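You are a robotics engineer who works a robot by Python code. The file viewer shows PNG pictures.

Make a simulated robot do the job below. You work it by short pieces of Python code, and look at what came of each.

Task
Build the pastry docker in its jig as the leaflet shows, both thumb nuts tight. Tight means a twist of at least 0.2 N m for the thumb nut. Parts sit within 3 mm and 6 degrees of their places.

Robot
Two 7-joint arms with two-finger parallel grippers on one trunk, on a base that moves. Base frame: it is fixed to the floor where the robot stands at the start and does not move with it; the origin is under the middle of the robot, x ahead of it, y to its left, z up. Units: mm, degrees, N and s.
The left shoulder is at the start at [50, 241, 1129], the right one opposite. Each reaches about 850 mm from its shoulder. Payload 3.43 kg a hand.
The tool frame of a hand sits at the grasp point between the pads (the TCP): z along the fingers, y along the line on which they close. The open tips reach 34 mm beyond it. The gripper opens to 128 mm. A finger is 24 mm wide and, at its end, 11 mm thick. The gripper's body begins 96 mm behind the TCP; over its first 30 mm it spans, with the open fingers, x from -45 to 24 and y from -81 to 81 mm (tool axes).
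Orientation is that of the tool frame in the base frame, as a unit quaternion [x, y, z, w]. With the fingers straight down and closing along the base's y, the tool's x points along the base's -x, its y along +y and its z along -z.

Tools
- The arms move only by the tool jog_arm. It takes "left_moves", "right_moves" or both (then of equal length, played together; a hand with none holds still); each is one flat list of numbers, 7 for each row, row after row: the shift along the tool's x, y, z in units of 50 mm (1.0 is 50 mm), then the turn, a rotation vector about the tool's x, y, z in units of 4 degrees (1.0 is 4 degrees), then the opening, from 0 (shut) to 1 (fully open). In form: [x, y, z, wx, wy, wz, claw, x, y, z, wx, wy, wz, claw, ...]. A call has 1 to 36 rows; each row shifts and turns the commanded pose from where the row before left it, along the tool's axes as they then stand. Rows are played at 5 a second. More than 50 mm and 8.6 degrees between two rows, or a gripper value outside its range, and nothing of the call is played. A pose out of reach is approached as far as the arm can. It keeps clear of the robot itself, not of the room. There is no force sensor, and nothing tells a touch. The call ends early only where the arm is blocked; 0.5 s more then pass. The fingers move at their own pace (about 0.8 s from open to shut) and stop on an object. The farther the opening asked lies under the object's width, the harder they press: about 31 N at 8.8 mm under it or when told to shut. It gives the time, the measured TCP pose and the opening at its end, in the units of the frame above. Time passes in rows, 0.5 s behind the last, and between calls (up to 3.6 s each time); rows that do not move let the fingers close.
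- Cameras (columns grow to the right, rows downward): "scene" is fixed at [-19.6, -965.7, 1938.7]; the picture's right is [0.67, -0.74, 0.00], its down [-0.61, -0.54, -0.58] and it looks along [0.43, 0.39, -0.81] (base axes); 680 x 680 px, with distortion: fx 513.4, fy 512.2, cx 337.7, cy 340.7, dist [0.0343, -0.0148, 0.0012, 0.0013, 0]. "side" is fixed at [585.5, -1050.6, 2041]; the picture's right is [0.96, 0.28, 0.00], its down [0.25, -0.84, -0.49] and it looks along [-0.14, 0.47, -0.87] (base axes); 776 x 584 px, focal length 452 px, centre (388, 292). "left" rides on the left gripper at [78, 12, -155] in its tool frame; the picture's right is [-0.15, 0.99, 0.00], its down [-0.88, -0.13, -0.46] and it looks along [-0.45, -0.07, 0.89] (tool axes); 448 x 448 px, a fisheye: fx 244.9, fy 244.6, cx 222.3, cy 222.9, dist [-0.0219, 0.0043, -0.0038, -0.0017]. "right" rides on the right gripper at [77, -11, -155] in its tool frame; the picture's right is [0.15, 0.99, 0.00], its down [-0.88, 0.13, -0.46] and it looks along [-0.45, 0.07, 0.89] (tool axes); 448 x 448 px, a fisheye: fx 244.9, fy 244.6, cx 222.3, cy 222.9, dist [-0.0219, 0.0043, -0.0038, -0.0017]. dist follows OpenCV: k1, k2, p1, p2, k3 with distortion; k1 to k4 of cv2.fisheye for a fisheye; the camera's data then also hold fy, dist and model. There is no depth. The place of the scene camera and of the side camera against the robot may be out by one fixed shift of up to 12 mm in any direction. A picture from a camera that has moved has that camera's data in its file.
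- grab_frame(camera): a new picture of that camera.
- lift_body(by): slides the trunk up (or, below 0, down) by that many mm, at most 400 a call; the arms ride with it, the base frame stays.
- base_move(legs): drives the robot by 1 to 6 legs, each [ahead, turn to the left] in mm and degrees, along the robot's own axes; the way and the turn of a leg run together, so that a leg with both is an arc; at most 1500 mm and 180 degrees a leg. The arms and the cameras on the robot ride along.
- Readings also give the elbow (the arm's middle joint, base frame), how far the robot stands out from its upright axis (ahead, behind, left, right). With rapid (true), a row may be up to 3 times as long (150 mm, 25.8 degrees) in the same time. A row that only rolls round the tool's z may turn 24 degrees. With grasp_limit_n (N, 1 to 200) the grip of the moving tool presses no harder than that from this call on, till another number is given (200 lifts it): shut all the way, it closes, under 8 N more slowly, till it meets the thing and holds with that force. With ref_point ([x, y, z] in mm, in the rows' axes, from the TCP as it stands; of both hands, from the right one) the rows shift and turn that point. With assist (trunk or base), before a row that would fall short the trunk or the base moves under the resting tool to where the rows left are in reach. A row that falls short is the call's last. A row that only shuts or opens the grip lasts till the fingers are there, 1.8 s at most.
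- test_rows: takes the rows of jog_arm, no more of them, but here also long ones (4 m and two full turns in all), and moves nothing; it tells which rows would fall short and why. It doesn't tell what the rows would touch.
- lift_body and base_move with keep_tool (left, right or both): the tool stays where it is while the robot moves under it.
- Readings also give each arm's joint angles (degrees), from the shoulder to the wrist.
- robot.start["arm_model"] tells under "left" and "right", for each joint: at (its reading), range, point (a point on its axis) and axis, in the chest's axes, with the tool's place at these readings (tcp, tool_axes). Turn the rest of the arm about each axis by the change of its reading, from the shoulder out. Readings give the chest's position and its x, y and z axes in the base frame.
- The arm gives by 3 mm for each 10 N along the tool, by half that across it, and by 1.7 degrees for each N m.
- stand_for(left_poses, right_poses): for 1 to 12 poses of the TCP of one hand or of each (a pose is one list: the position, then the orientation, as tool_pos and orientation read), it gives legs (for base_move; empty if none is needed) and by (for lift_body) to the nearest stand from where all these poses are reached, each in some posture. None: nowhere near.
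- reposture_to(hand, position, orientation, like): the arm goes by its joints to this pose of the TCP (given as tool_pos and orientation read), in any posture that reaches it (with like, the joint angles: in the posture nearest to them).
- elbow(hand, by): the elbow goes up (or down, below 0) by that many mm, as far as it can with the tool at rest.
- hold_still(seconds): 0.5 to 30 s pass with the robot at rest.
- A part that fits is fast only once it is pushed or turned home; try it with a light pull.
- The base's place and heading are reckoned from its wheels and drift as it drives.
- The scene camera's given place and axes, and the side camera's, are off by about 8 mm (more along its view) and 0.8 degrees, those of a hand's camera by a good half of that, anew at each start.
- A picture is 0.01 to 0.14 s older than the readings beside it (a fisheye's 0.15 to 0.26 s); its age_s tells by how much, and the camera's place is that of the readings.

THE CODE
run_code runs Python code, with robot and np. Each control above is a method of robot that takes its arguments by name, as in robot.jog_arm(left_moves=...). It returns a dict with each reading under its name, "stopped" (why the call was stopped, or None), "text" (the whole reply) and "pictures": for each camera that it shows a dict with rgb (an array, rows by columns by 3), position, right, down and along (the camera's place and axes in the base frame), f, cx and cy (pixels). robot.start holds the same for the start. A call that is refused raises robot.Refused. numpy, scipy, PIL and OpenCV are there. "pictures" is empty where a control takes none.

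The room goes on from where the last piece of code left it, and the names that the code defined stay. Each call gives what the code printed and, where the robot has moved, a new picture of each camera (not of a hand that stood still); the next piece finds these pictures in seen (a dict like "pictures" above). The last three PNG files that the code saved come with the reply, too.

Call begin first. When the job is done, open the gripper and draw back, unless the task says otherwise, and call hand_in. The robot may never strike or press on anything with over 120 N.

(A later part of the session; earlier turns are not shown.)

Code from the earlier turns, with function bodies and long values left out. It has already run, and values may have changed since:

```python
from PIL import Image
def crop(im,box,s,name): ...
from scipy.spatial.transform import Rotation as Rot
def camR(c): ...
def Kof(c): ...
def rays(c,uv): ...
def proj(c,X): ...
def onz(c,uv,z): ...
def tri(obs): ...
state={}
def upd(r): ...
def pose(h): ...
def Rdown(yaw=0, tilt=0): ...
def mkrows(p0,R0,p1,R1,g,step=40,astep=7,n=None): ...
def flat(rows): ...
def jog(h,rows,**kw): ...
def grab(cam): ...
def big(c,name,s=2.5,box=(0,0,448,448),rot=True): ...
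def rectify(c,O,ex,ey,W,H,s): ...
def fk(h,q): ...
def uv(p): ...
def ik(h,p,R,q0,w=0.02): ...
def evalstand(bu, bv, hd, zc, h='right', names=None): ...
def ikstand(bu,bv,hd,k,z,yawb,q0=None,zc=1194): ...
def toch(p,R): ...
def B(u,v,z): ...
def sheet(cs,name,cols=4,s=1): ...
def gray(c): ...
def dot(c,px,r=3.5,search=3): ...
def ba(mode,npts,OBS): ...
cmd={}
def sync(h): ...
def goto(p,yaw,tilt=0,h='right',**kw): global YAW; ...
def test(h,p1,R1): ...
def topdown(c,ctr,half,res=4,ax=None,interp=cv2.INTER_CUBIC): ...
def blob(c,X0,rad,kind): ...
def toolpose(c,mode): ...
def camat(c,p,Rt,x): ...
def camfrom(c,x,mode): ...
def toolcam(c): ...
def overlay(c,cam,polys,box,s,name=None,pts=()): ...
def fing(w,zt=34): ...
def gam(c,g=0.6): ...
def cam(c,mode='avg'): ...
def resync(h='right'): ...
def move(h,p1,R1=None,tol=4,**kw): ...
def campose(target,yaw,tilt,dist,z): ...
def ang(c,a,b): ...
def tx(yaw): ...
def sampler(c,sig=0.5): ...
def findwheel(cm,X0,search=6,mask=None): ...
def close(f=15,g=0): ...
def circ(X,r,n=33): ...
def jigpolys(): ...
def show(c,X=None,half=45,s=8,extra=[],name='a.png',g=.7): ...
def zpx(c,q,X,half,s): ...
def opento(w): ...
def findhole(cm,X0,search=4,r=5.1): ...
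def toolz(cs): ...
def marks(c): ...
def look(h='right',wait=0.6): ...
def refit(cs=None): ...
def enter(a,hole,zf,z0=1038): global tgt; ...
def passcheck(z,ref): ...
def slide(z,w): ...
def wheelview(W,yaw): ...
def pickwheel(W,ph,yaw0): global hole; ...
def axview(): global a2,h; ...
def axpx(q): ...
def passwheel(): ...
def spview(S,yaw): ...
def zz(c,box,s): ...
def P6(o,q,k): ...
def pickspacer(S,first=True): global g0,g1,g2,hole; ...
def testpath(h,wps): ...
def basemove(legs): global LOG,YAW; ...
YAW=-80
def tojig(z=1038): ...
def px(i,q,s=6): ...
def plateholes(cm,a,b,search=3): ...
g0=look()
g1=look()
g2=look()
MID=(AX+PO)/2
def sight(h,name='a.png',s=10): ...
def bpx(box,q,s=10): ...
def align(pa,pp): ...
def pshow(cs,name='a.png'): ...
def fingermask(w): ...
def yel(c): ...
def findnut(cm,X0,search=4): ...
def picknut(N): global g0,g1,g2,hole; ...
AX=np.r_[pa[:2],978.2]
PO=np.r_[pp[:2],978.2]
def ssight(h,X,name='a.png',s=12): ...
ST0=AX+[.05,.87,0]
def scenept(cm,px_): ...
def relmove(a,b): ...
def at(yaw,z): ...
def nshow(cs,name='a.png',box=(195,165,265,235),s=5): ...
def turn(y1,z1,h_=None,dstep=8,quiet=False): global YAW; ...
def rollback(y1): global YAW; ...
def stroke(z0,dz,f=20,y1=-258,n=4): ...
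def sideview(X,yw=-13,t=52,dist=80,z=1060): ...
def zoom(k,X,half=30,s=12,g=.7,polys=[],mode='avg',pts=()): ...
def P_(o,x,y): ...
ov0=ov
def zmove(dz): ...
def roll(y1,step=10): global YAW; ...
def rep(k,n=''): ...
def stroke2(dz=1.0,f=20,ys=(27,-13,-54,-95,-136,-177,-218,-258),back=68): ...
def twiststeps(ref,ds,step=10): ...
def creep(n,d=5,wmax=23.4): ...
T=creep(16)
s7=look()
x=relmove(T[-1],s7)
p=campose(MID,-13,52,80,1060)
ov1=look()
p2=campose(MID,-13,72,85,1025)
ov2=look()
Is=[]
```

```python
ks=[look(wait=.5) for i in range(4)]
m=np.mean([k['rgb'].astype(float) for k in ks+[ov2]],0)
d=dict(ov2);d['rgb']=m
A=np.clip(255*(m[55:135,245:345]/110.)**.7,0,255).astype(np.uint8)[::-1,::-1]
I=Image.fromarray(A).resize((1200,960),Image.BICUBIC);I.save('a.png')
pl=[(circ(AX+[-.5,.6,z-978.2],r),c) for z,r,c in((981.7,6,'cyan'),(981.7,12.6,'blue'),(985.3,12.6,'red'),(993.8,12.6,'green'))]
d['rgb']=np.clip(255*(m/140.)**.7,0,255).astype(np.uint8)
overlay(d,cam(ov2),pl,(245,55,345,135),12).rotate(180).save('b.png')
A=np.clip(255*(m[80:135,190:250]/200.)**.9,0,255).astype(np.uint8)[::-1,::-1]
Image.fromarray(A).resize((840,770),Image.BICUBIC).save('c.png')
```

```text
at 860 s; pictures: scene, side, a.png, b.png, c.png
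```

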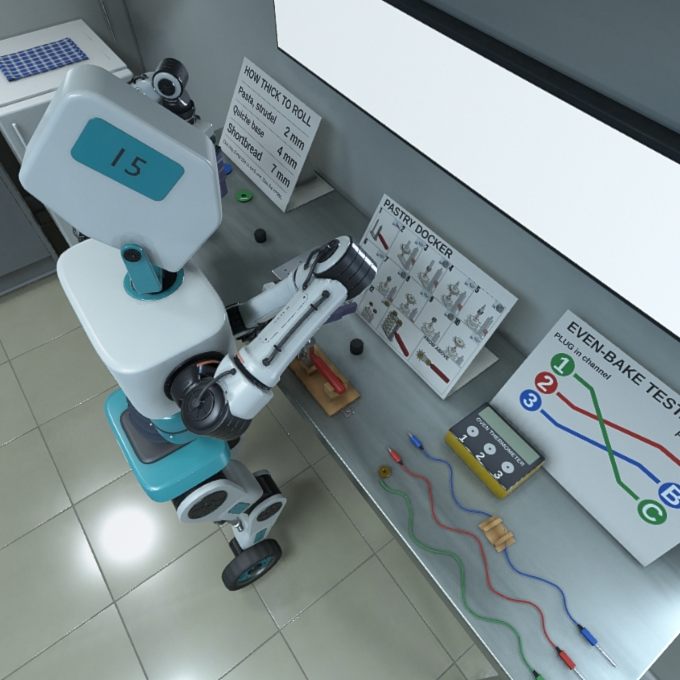

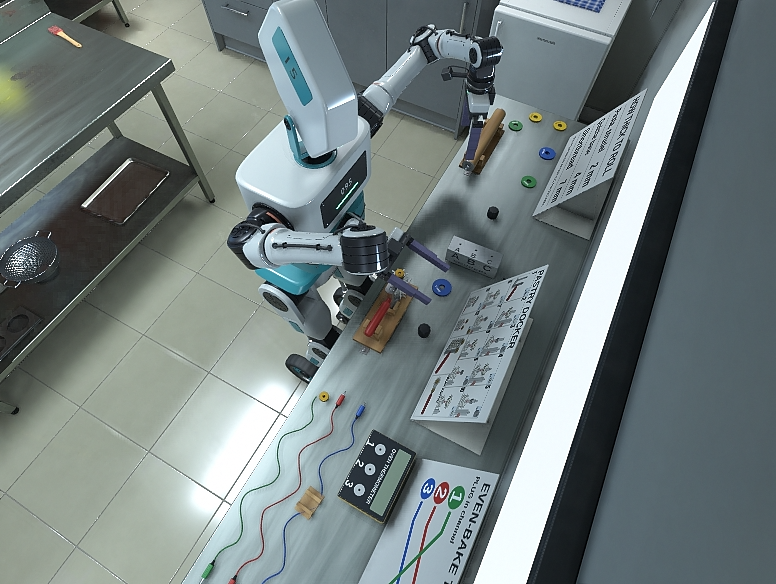

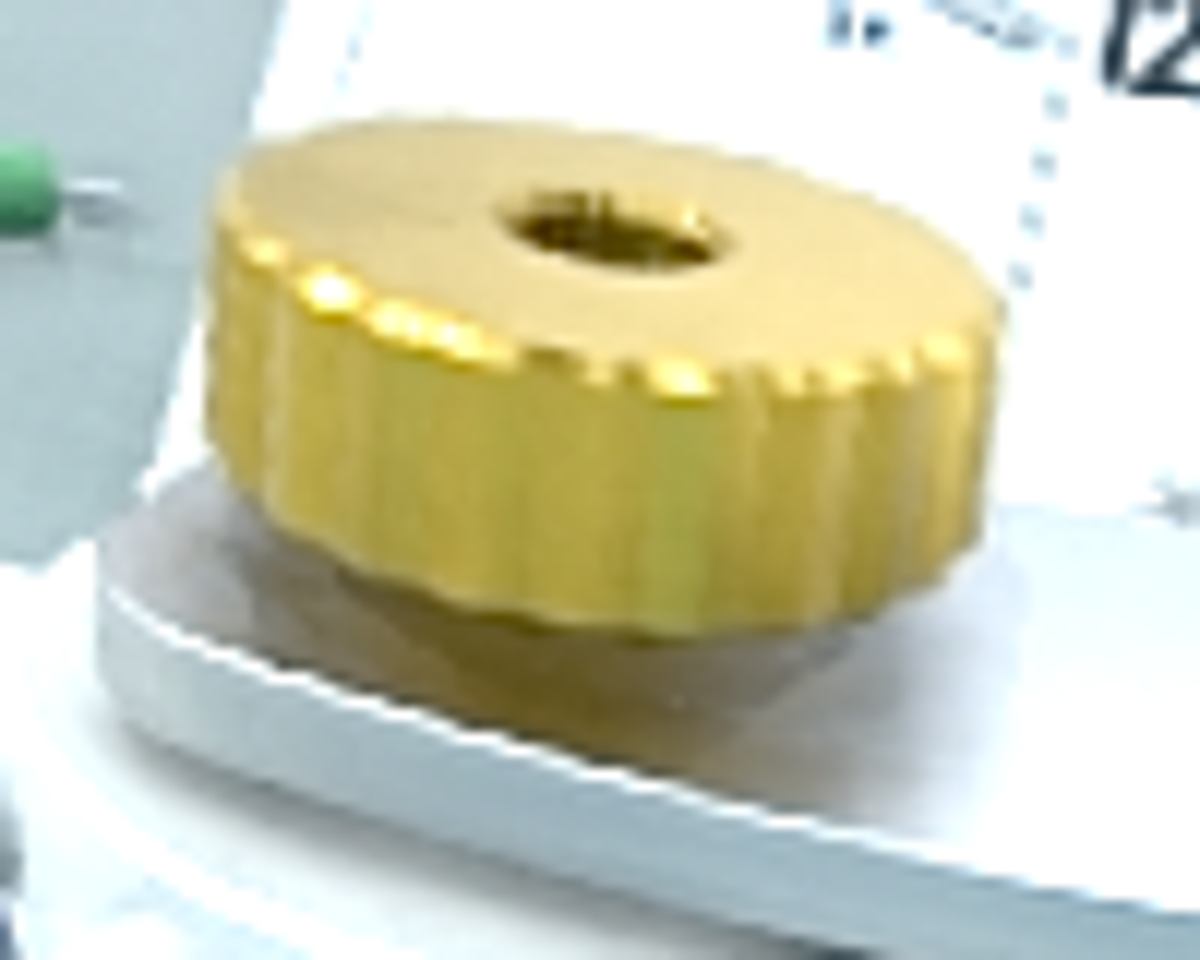

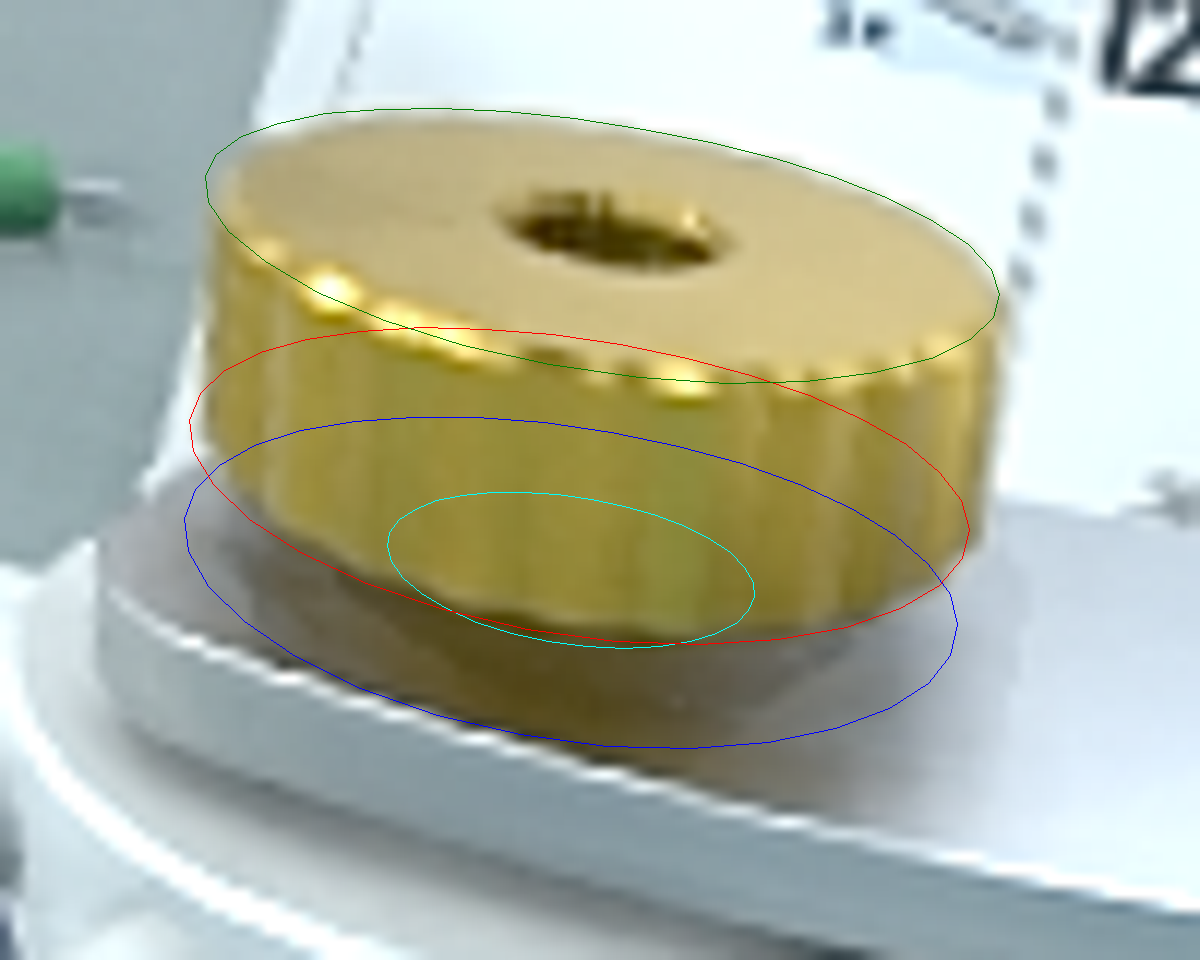

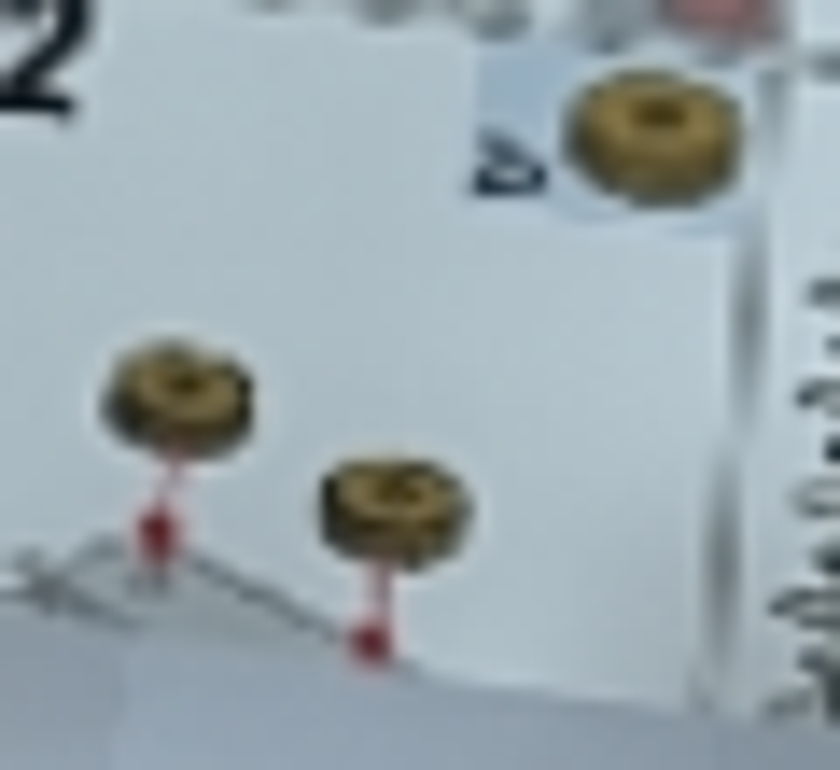

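```python
print(state['right_joint angles'],state['right_elbow'])
for yw in (-13,0,15,30,45):
  for t,d,z in ((80,85,1003),(76,75,1003),(74,110,1008)):
    p=campose(AX,yw,t,d,z);R=Rdown(yw,t);print(yw,t,uv(p),testpath('right',[(p+[0,0,30],R),(p,R)])[:150])
```

```text
[117.5, -3.6, -123.5, 139.3, -140.4, 106.9, -31.9] [419.5, -600.0, 1325.5]
-13 80 [ 617.25 -300.61 1048.66] right hand would fall short: row 1, 2 (row 1: the arm would meet the robot's body; short by 37.0 mm and 7.0 degrees; no clear posture reaches the last
-13 76 [ 630.03 -300.63 1036.92] every row is in reach
-13 74 [ 596.11 -300.57 1035.99] right hand would fall short: row 1 (row 1: the arm would meet the robot's body; short by 39.0 mm and 2.0 degrees; no clear posture reaches the last po
0 80 [ 611.47 -282.65 1048.66] right hand would fall short: row 1, 2, 3 (row 1: the arm would meet the robot's body; short by 24.0 mm and 7.0 degrees; no clear posture reaches the l
0 76 [ 623.93 -279.8  1036.92] every row is in reach
0 74 [ 590.87 -287.37 1035.99] right hand would fall short: row 1, 2 (row 1: the arm would meet the robot's body; short by 51.0 mm and 13.0 degrees; no clear posture reaches the las
15 80 [ 600.   -264.17 1048.66] right hand would fall short: row 1, 2, 3 (row 1: the arm would meet the robot's body; short by 33.0 mm and 13.0 degrees; the last pose is in reach wit
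15 76 [ 611.29 -258.19 1036.92] right hand would fall short: row 1, 2, 3 (row 1: the arm would meet the robot's body; short by 27.0 mm and 11.0 degrees; another posture of the arm re
15 74 [ 581.32 -274.07 1035.99] right hand would fall short: row 1, 2, 3 (row 1: the arm would meet the robot's body; short by 32.0 mm and 13.0 degrees; the last pose is in reach wit
30 80 [ 584.14 -249.3  1048.66] right hand would fall short: row 1, 2, 3, 4 (row 1: the arm would meet the robot's body; short by 27.0 mm and 13.0 degrees; the last pose is in reach 
30 76 [ 593.5  -240.6  1036.92] right hand would fall short: row 1, 2, 3, 4 (row 1: the arm would meet the robot's body; short by 27.0 mm and 12.0 degrees; another posture of the arm
30 74 [ 568.65 -263.69 1035.99] right hand would fall short: row 1, 2, 3, 4 (row 1: the arm would meet the robot's body; short by 26.0 mm and 13.0 degrees; the last pose is in reach 
45 80 [ 564.96 -239.03 1048.66] right hand would fall short: row 1, 2, 3, 4, 5 (row 1: the arm would meet the robot's body; short by 25.0 mm and 13.0 degrees; the last pose is in rea
45 76 [ 571.75 -228.21 1036.92] right hand would fall short: row 1, 2, 3, 4, 5 (row 1: the arm would meet the robot's body; short by 25.0 mm and 13.0 degrees; another posture of the 
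45 74 [ 553.73 -256.94 1035.99] right hand would fall short: row 1, 2, 3, 4, 5 (row 1: the arm would meet the robot's body; short by 23.0 mm and 13.0 degrees; the last pose is in rea
at 860 s; pictures: scene, side
```

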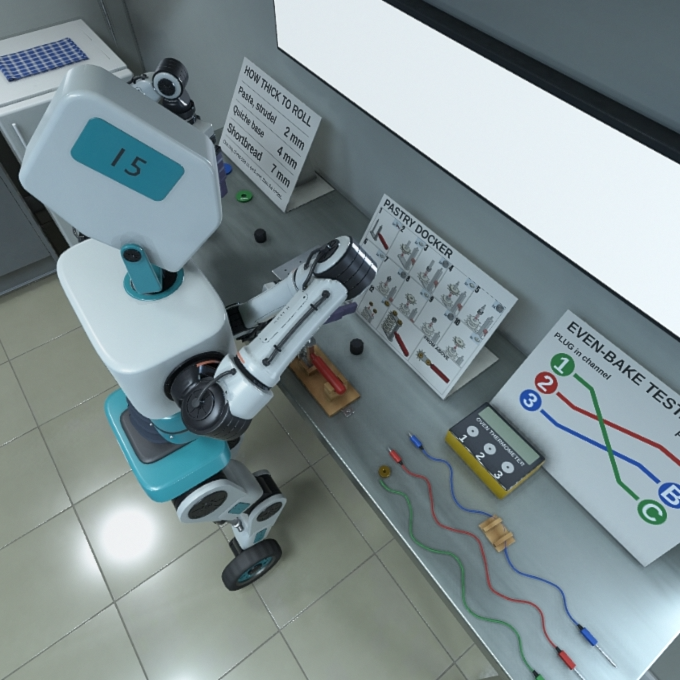

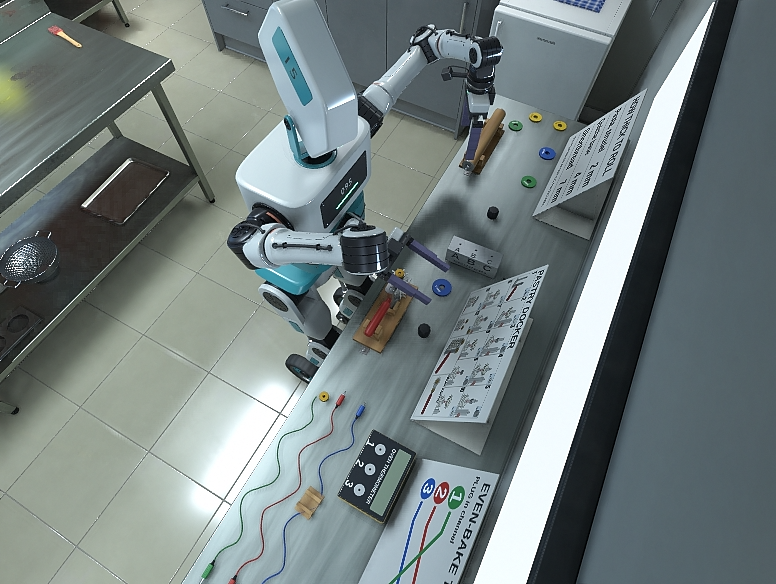

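```python
p3=campose(AX*.7+PO*.3,-13,76,75,1003);R=Rdown(-13,76)
tt=testpath('right',[(p3+[0,0,12],R),(p3,R)]);print(tt);assert 'every row' in tt
goto(p3+[0,0,12],-13,76,step=6,astep=2,tol=6);ov3=look()
goto(p3,-13,76,step=4,tol=6);ov4=look()
ks=[look(wait=.5) for i in range(2)]
m=np.mean([k['rgb'].astype(float) for k in ks+[ov4]],0)
A=np.clip(255*(m[20:150,110:360]/150.)**.7,0,255).astype(np.uint8)[::-1,::-1]
Image.fromarray(A).resize((1750,910),Image.BICUBIC).save('a.png')
```

```text
every row is in reach
right cmd [ 543.71 -448.24 1048.92] err [-1.71 -0.36 -0.62] rot [0.28 0.11 0.53] w 100.3 J [ 119   -9 -127  136 -141  107  -27] t 860.9
right cmd [ 543.71 -448.24 1036.92] err [-2.11 -0.76  0.28] rot [-0.07 -0.11  0.58] w 100.3 J [ 117  -11 -129  135 -142  108  -26] t 862.3
at 864 s; pictures: scene, right, side, a.png
```

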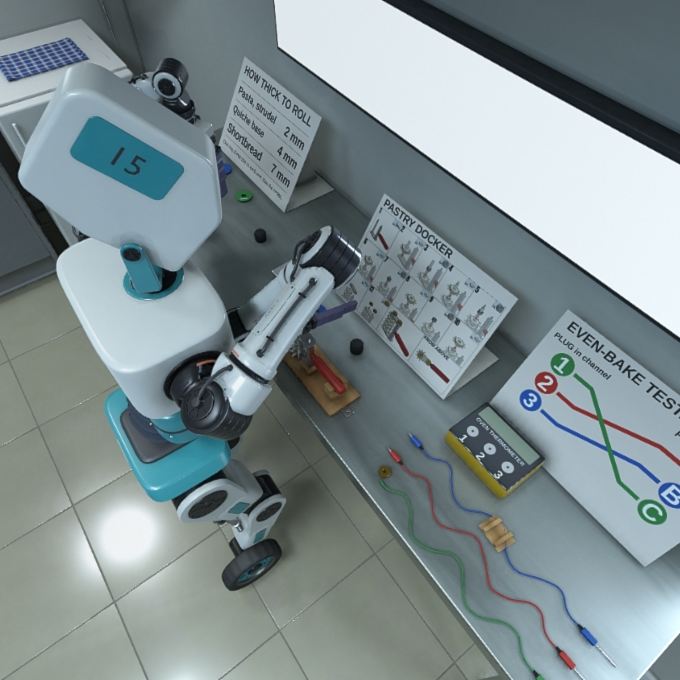

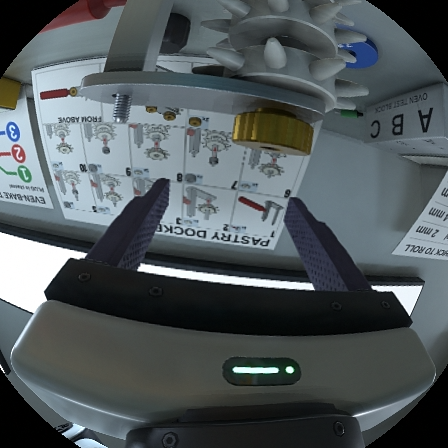

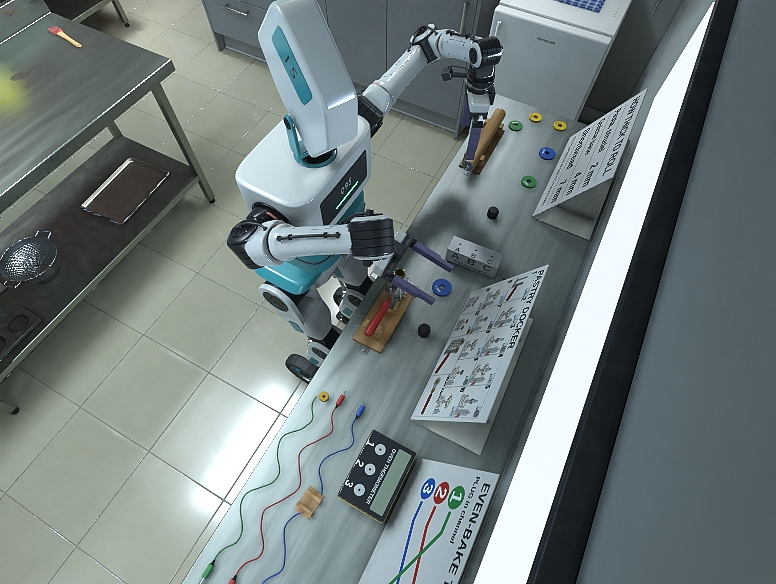

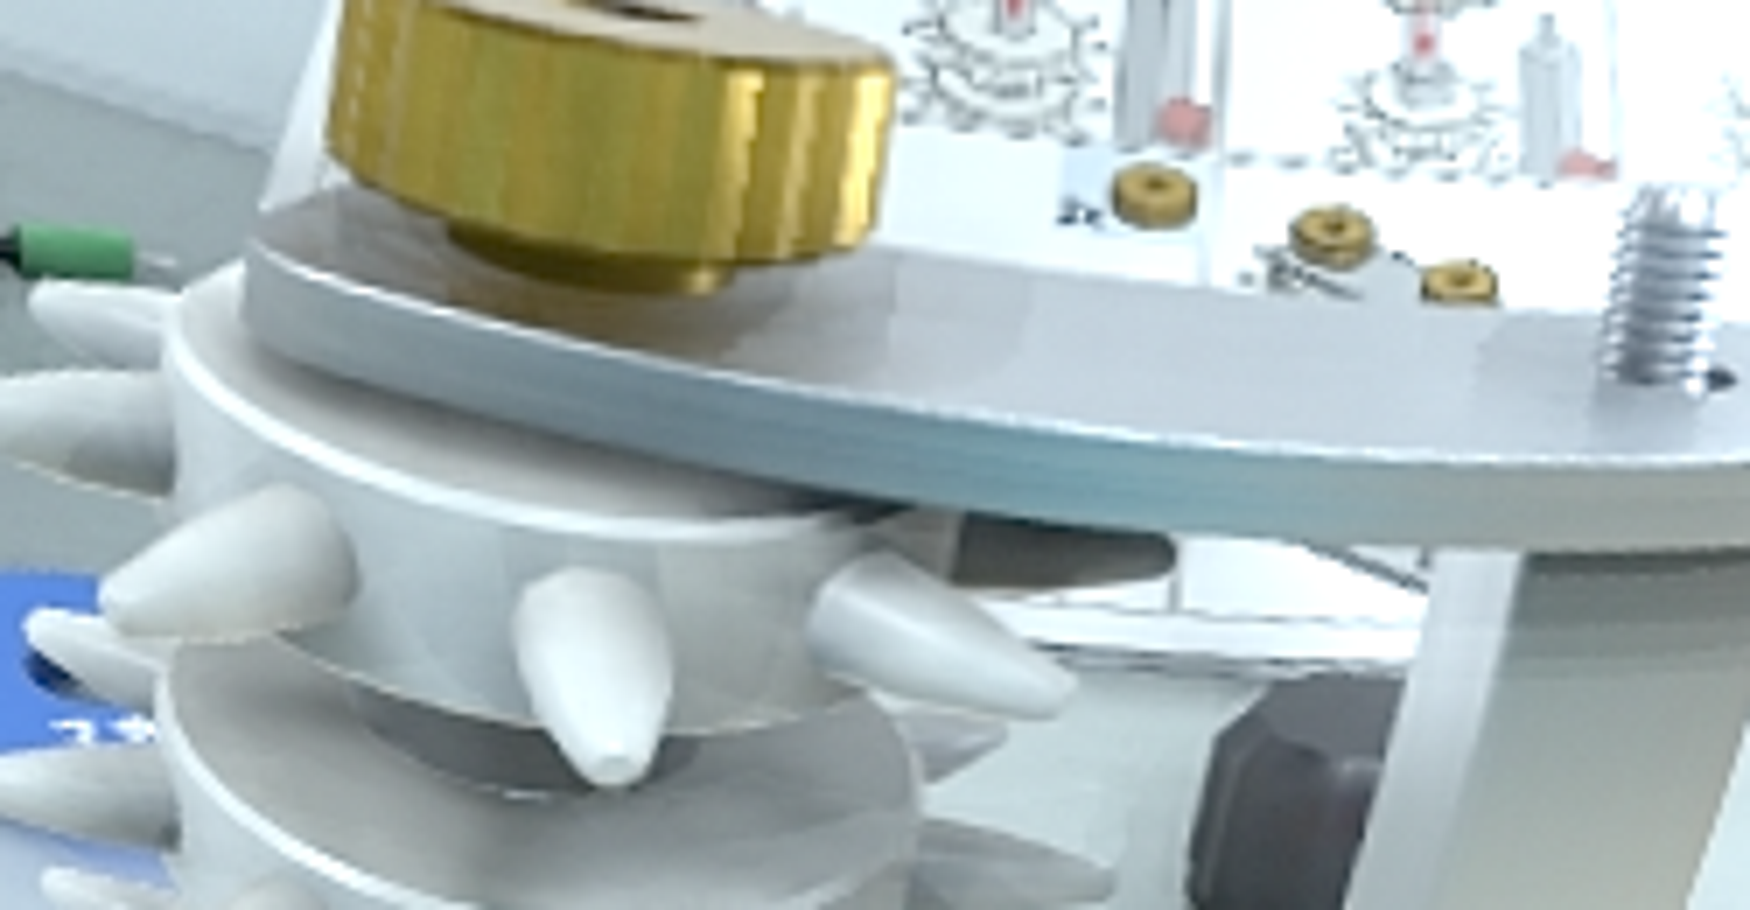

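```python
d=dict(ov4);d['rgb']=np.clip(255*(m/140.)**.7,0,255).astype(np.uint8)
Vd=(AX-PO)/np.linalg.norm(AX-PO);Ud=np.array([Vd[1],-Vd[0],0])
c0=AX+[-.8,.7,0]
pl=[(circ(c0+[0,0,z-978.2],r),c) for z,r,c in((981.7,6.5,'cyan'),(985.5,12.6,'red'),(993.5,12.6,'green'))]
pl+=[(np.array([c0+Vd*s+Ud*e+[0,0,3.5] for s in np.linspace(-60,14,30)]),'blue') for e in(-13,13)]
pl+=[(circ(PO+[-.3,0,3.5],3.2),'cyan')]
overlay(d,cam(ov4),pl,(100,60,340,165),7).rotate(180).save('a.png')
```

```text
at 864 s; pictures: a.png
```

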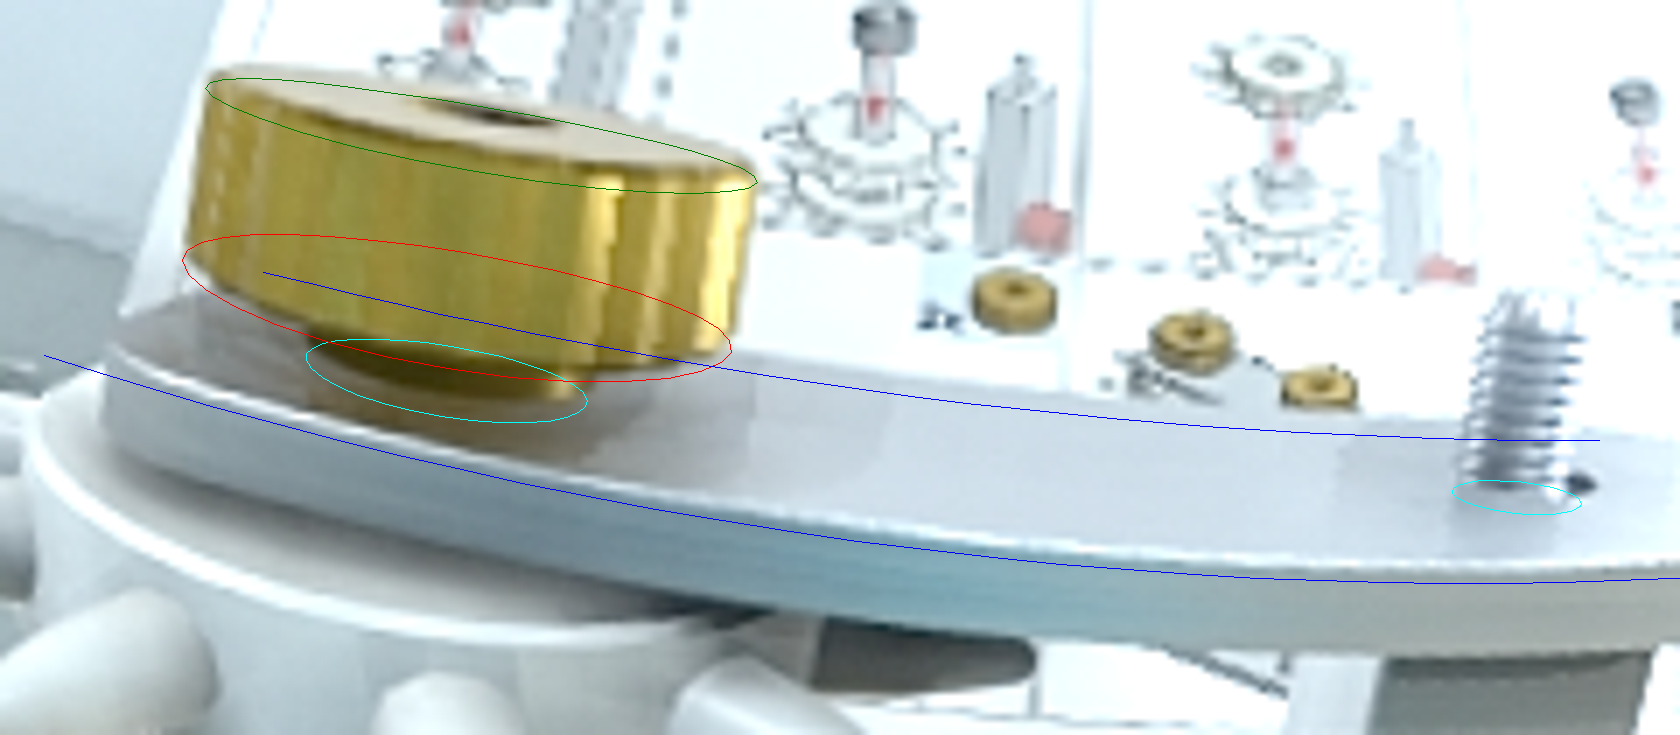

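```python
goto(p3+[0,0,20],-13,76,step=6,tol=6,quiet=True)
goto(p2+[0,0,20],-13,70,step=10,astep=4,tol=6,quiet=True)
goto(p+[0,0,45],-13,52,step=10,astep=4,tol=6,quiet=True)
goto(np.r_[ST0[:2],1066],-13,0,step=20,tol=6)
for yw in (-13,32,62,77):
    print(yw,testpath('right',[(B(520,-684,1060),Rdown(yw)),(B(513,-684,960),Rdown(yw)),(B(513,-684,906),Rdown(yw))])[:200])
```

```text
time_s: 866.6
left_tool_pos: [535.8, -16.8, 1149.5]
left_orientation: [-0.142, 0.99, 0.0, 0.001]
left_grip_width: 127.9
left_joint angles: [152.7, 80.4, -118.4, 116.5, 114.7, -115.3, 68.8]
left_elbow: [358.8, 184.8, 1248.1]
right_tool_pos: [527.8, -448.6, 1068.3]
right_orientation: [0.089, 0.822, -0.061, 0.559]
right_grip_width: 100.3
right_joint angles: [125.9, -2.4, -118.4, 140.1, -130.9, 99.2, -33.2]
right_elbow: [395.8, -600.3, 1366.2]
right hand out of reach, approached as far as the arm can: row 2 (row 2: the arm would meet the robot's body; short by 9.0 mm and 2.0 degrees)
right joints 
Traceback (most recent call last):
  File "code114", line 3, in <module>
    goto(p+[0,0,45],-13,52,step=10,astep=4,tol=6,quiet=True)
    ~~~~^^^^^^^^^^^^^^^^^^^^^^^^^^^^^^^^^^^^^^^^^^^^^^^^^^^^
  File "code22", line 23, in goto
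    return move(h,p,Rdown(yaw,tilt),**kw)
  File "code28", line 9, in move
    print(r['text'][:600]); raise RuntimeError('off %s %.1f'%(p-cmd[h][0],a))
                            ^^^^^^^^^^^^^^^^^^^^^^^^^^^^^^^^^^^^^^^^^^^^^^^^^
RuntimeError: off [ 45.41 -74.52 -12.69] 16.5
at 867 s; pictures: scene, right, side
```

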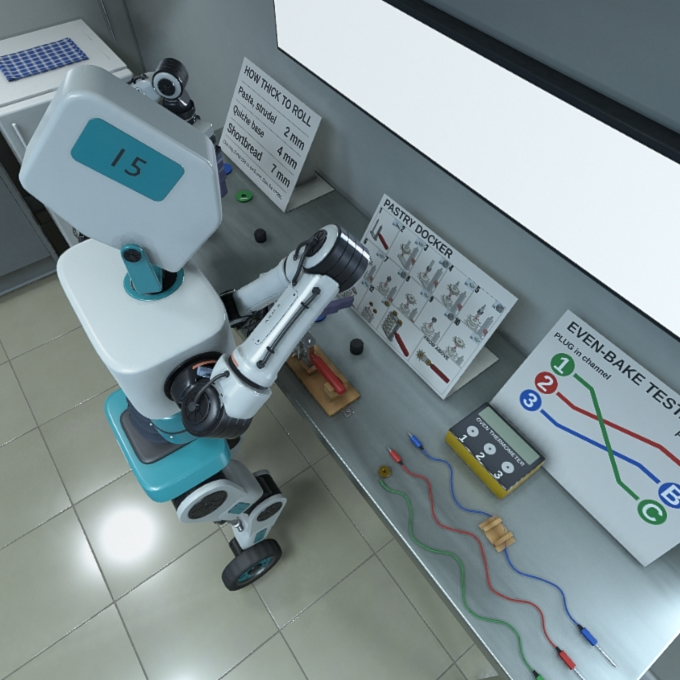

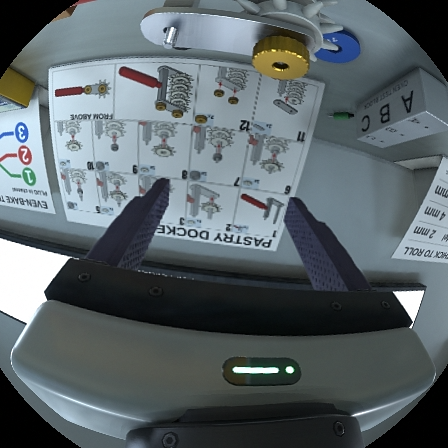

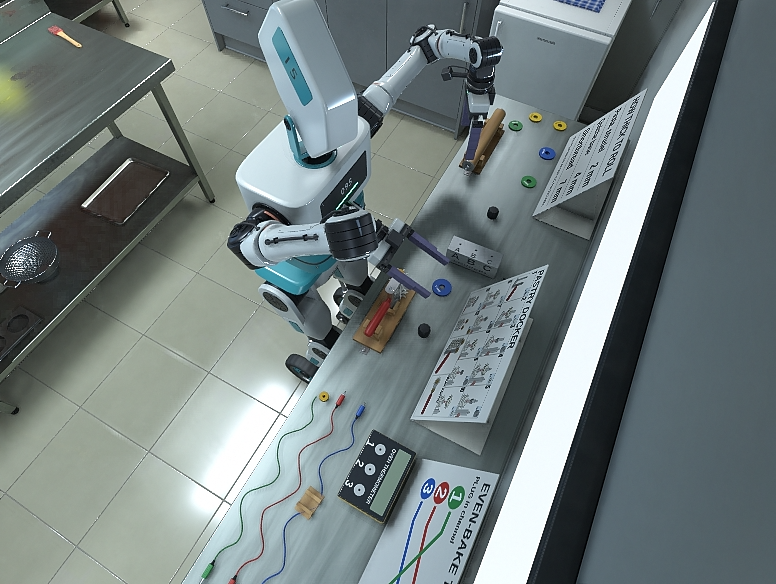

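```python
c=resync();print(cmd['right'][0])
pS=campose(MID,-13,52,80,1060)
path=[(pS+[0,0,45],Rdown(-13,52)),(np.r_[ST0[:2],1066],Rdown(-13))]
tt=testpath('right',path);print(tt);assert 'every row' in tt
goto(pS+[0,0,45],-13,52,step=10,astep=4,tol=6)
goto(np.r_[ST0[:2],1066],-13,0,step=20,tol=6)
for yw in (-13,32,62,77):
    print(yw,testpath('right',[(B(520,-684,1060),Rdown(yw)),(B(513,-684,960),Rdown(yw)),(B(513,-684,906),Rdown(yw))])[:200])
```

```text
[ 527.1  -448.79 1068.44]
every row is in reach
right cmd [ 535.84 -456.65 1067.08] err [ 0.46 -0.05 -0.28] rot [ 0.05  0.21 -0.14] w 100.3 J [ 128   11 -112  136 -118   83  -51] t 868.6
right cmd [ 451.33 -427.68 1066.  ] err [-1.03  0.18  0.3 ] rot [0.13 0.1  0.03] w 100.3 J [118  20 -96 115 -64  82 -89] t 870.6
-13 every row is in reach
32 right hand would fall short: row 6, 7, 8, 9 (row 6: joint 7 at its end (1 is at the shoulder); short by 49.0 mm and 6.0 degrees; another posture of the arm reaches the last pose; with assist the robot
62 right hand would fall short: row 5, 6, 7, 8, 9 (row 5: joint 7 at its end (1 is at the shoulder); short by 47.0 mm and 9.0 degrees; another posture of the arm reaches the last pose; with assist the ro
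77 right hand would fall short: row 4, 5, 6, 7, 8, 9 (row 4: joint 7 at its end (1 is at the shoulder); short by 6.0 mm and 2.0 degrees; another posture of the arm reaches the last pose; with assist the
at 871 s; pictures: scene, right, side
```

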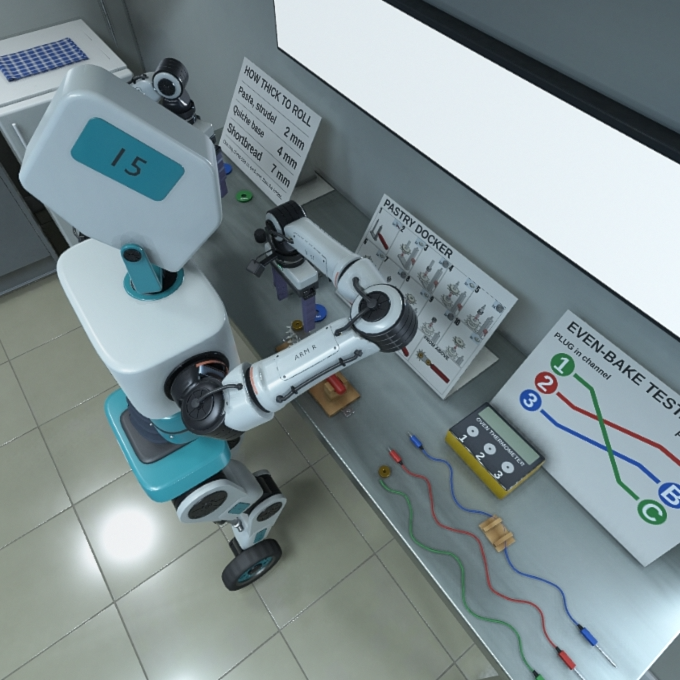

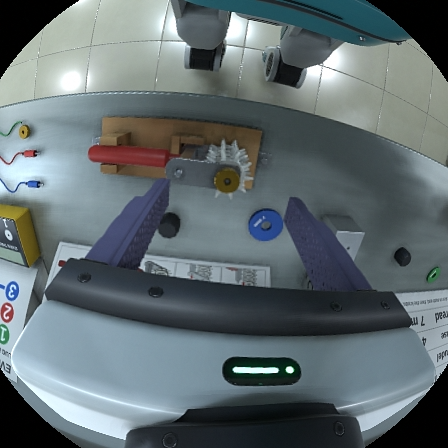

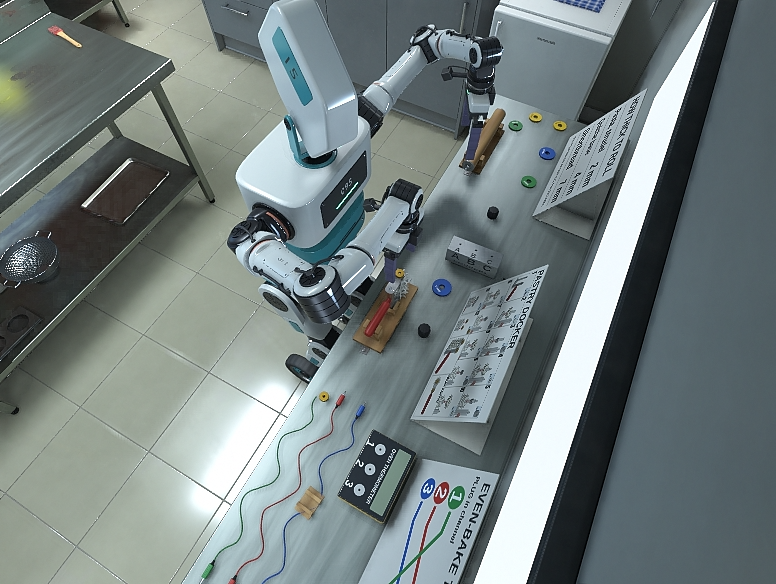

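```python
goto(B(520,-684,1055),-13,step=25,tol=6,g=42/128);n0=look()
goto(B(513,-684,965),-13,step=15,tol=6);n1=look()
X,s=findnut(cam(n1),B(513,-684,882),8);print(X,uv(X),s)
I,o=zoom(n1,X,half=70,s=7);I.save('a.png');print(o)
```

```text
right cmd [ 354.17 -782.83 1055.  ] err [-1.17  0.03  1.9 ] rot [0.47 0.06 0.03] w 41.6 J [ 118   90  -98  124  -78  107 -145] t 874.1
right cmd [ 347.35 -781.26  965.  ] err [-1.95  1.46  0.2 ] rot [0.24 0.09 0.03] w 41.6 J [ 107   95 -104  129  -89   93 -146] t 876.5
[ 344.89 -780.91  882.  ] [ 510.52 -684.2   882.  ] 9.504375496408755
(156, 111)
at 877 s; pictures: scene, right, side, a.png
```

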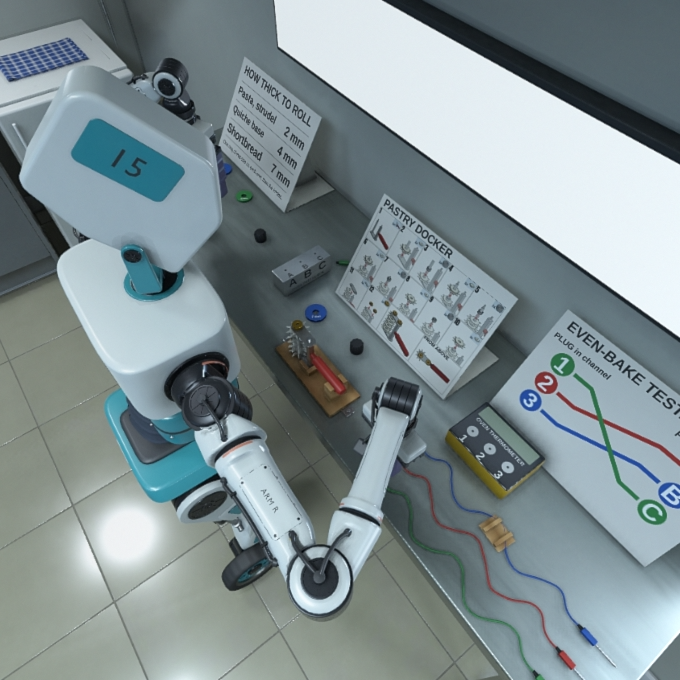

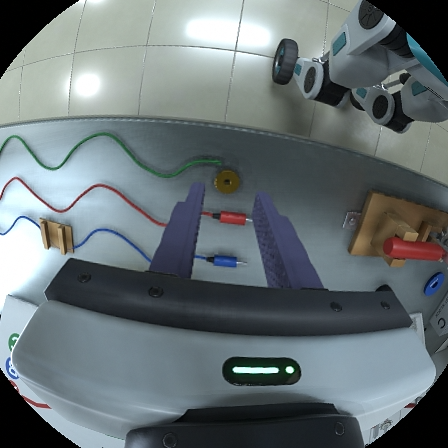

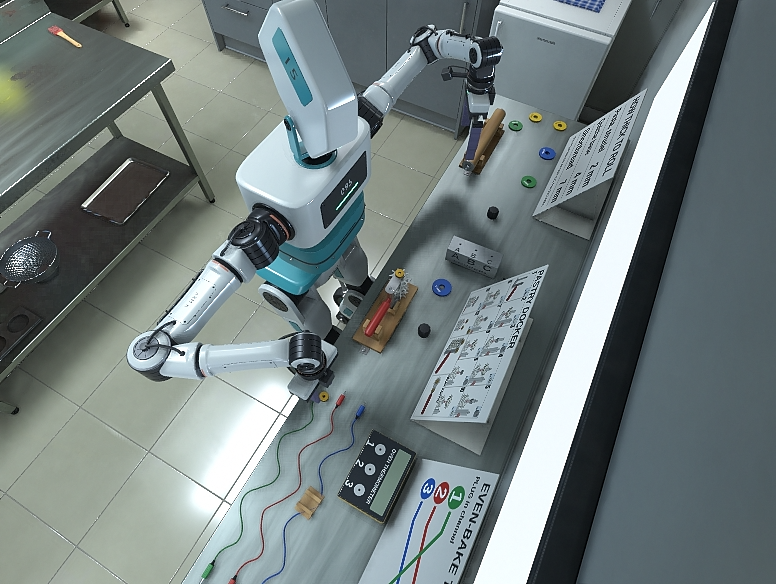

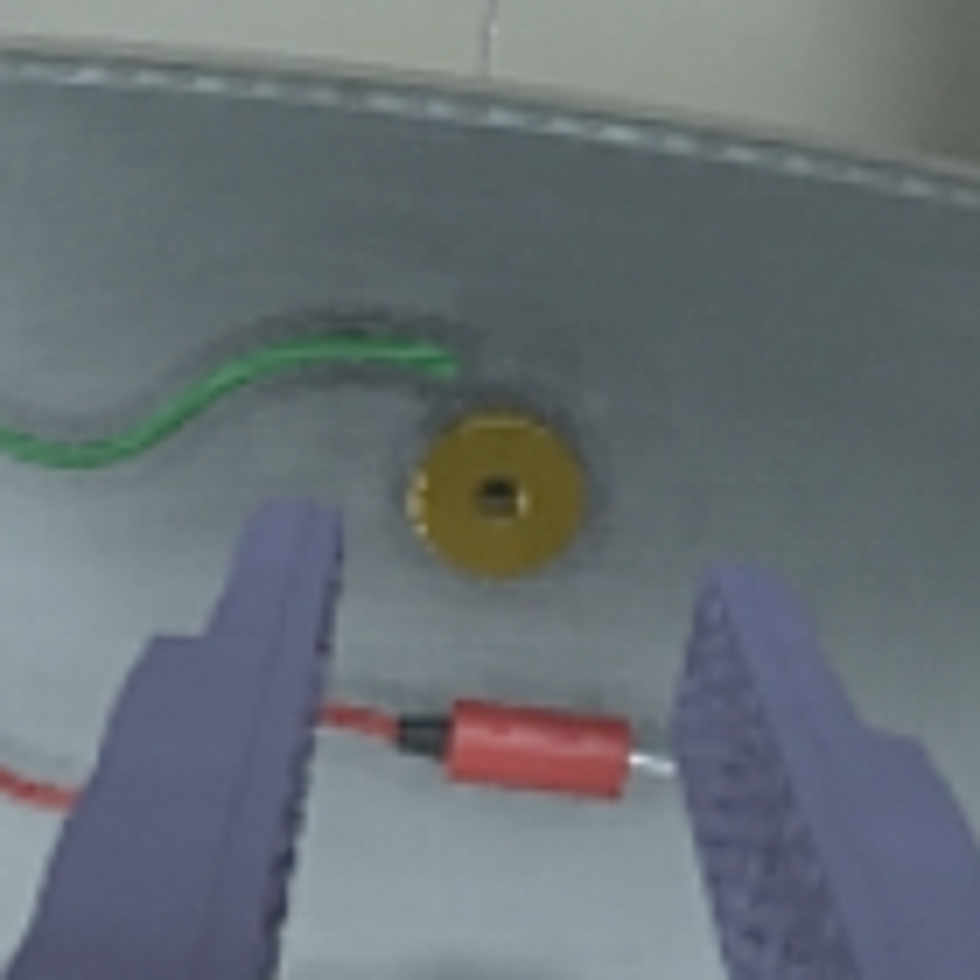

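```python
cm=cam(n1)
for n,(x,y),z in (('lead end',(450,362),873),('lead',(380,352),873),('lead',(300,355),873),('lead',(230,380),873),('lead',(160,430),873),('lead',(90,458),873),('plug',(460,705),877),('plug',(625,722),877),('red',(330,715),873)):
    print(n,uv(onz(cm,[156+x/7-.5,111+y/7-.5],z))-uv(X))
print(tri([(cam(k),proj(cam(k),findnut(cam(k),X,5)[0])[0]) for k in(n0,n1)]))
```

```text
lead end [-17.21  -9.41  -9.  ]
lead [-17.27 -19.83  -9.  ]
lead [-15.24 -31.5   -9.  ]
lead [-10.09 -41.43  -9.  ]
lead [ -1.02 -51.23  -9.  ]
lead [  4.7  -61.67  -9.  ]
plug [36.   -0.06 -5.  ]
plug [35.09 26.13 -5.  ]
red [ 42.53 -20.1   -9.  ]
(array([ 347.2 , -781.14,  874.66]), array([0.22, 0.22]))
at 877 s; pictures: none, as the robot has not moved
```

```python
N2=X.copy()
goto(np.r_[N2[:2]+[1.5,0],955],2,step=10,g=38/128,tol=6)
picknut(N2+[1.5,0,0])
Image.fromarray(np.hstack([np.array(zoom(k,N2,half=55,s=5)[0]) for k in (g0,g1,g2)])).save('a.png')
```

```text
right cmd [ 346.39 -780.91  955.  ] err [ 0.11 -0.39 -0.5 ] rot [ 0.23  0.12 -0.05] w 37.6 J [ 105   95 -104  129  -90   91 -161] t 878.1
[ 347.87 -781.43  880.3 ] 9.222759435291758
[ 347.78 -781.29  880.3 ] 9.339409500901048
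dz 0.7519873644511677
width 24.0
[(array([ 0.16,  0.74, 26.03]), np.float64(7.807410035374599)), (array([ 0.14,  0.38, 26.03]), np.float64(8.093702014371138)), (array([ 0.26,  0.42, 26.03]), np.float64(8.639281455908629))] 24.0
at 887 s; pictures: scene, right, side, c.png, a.png
```

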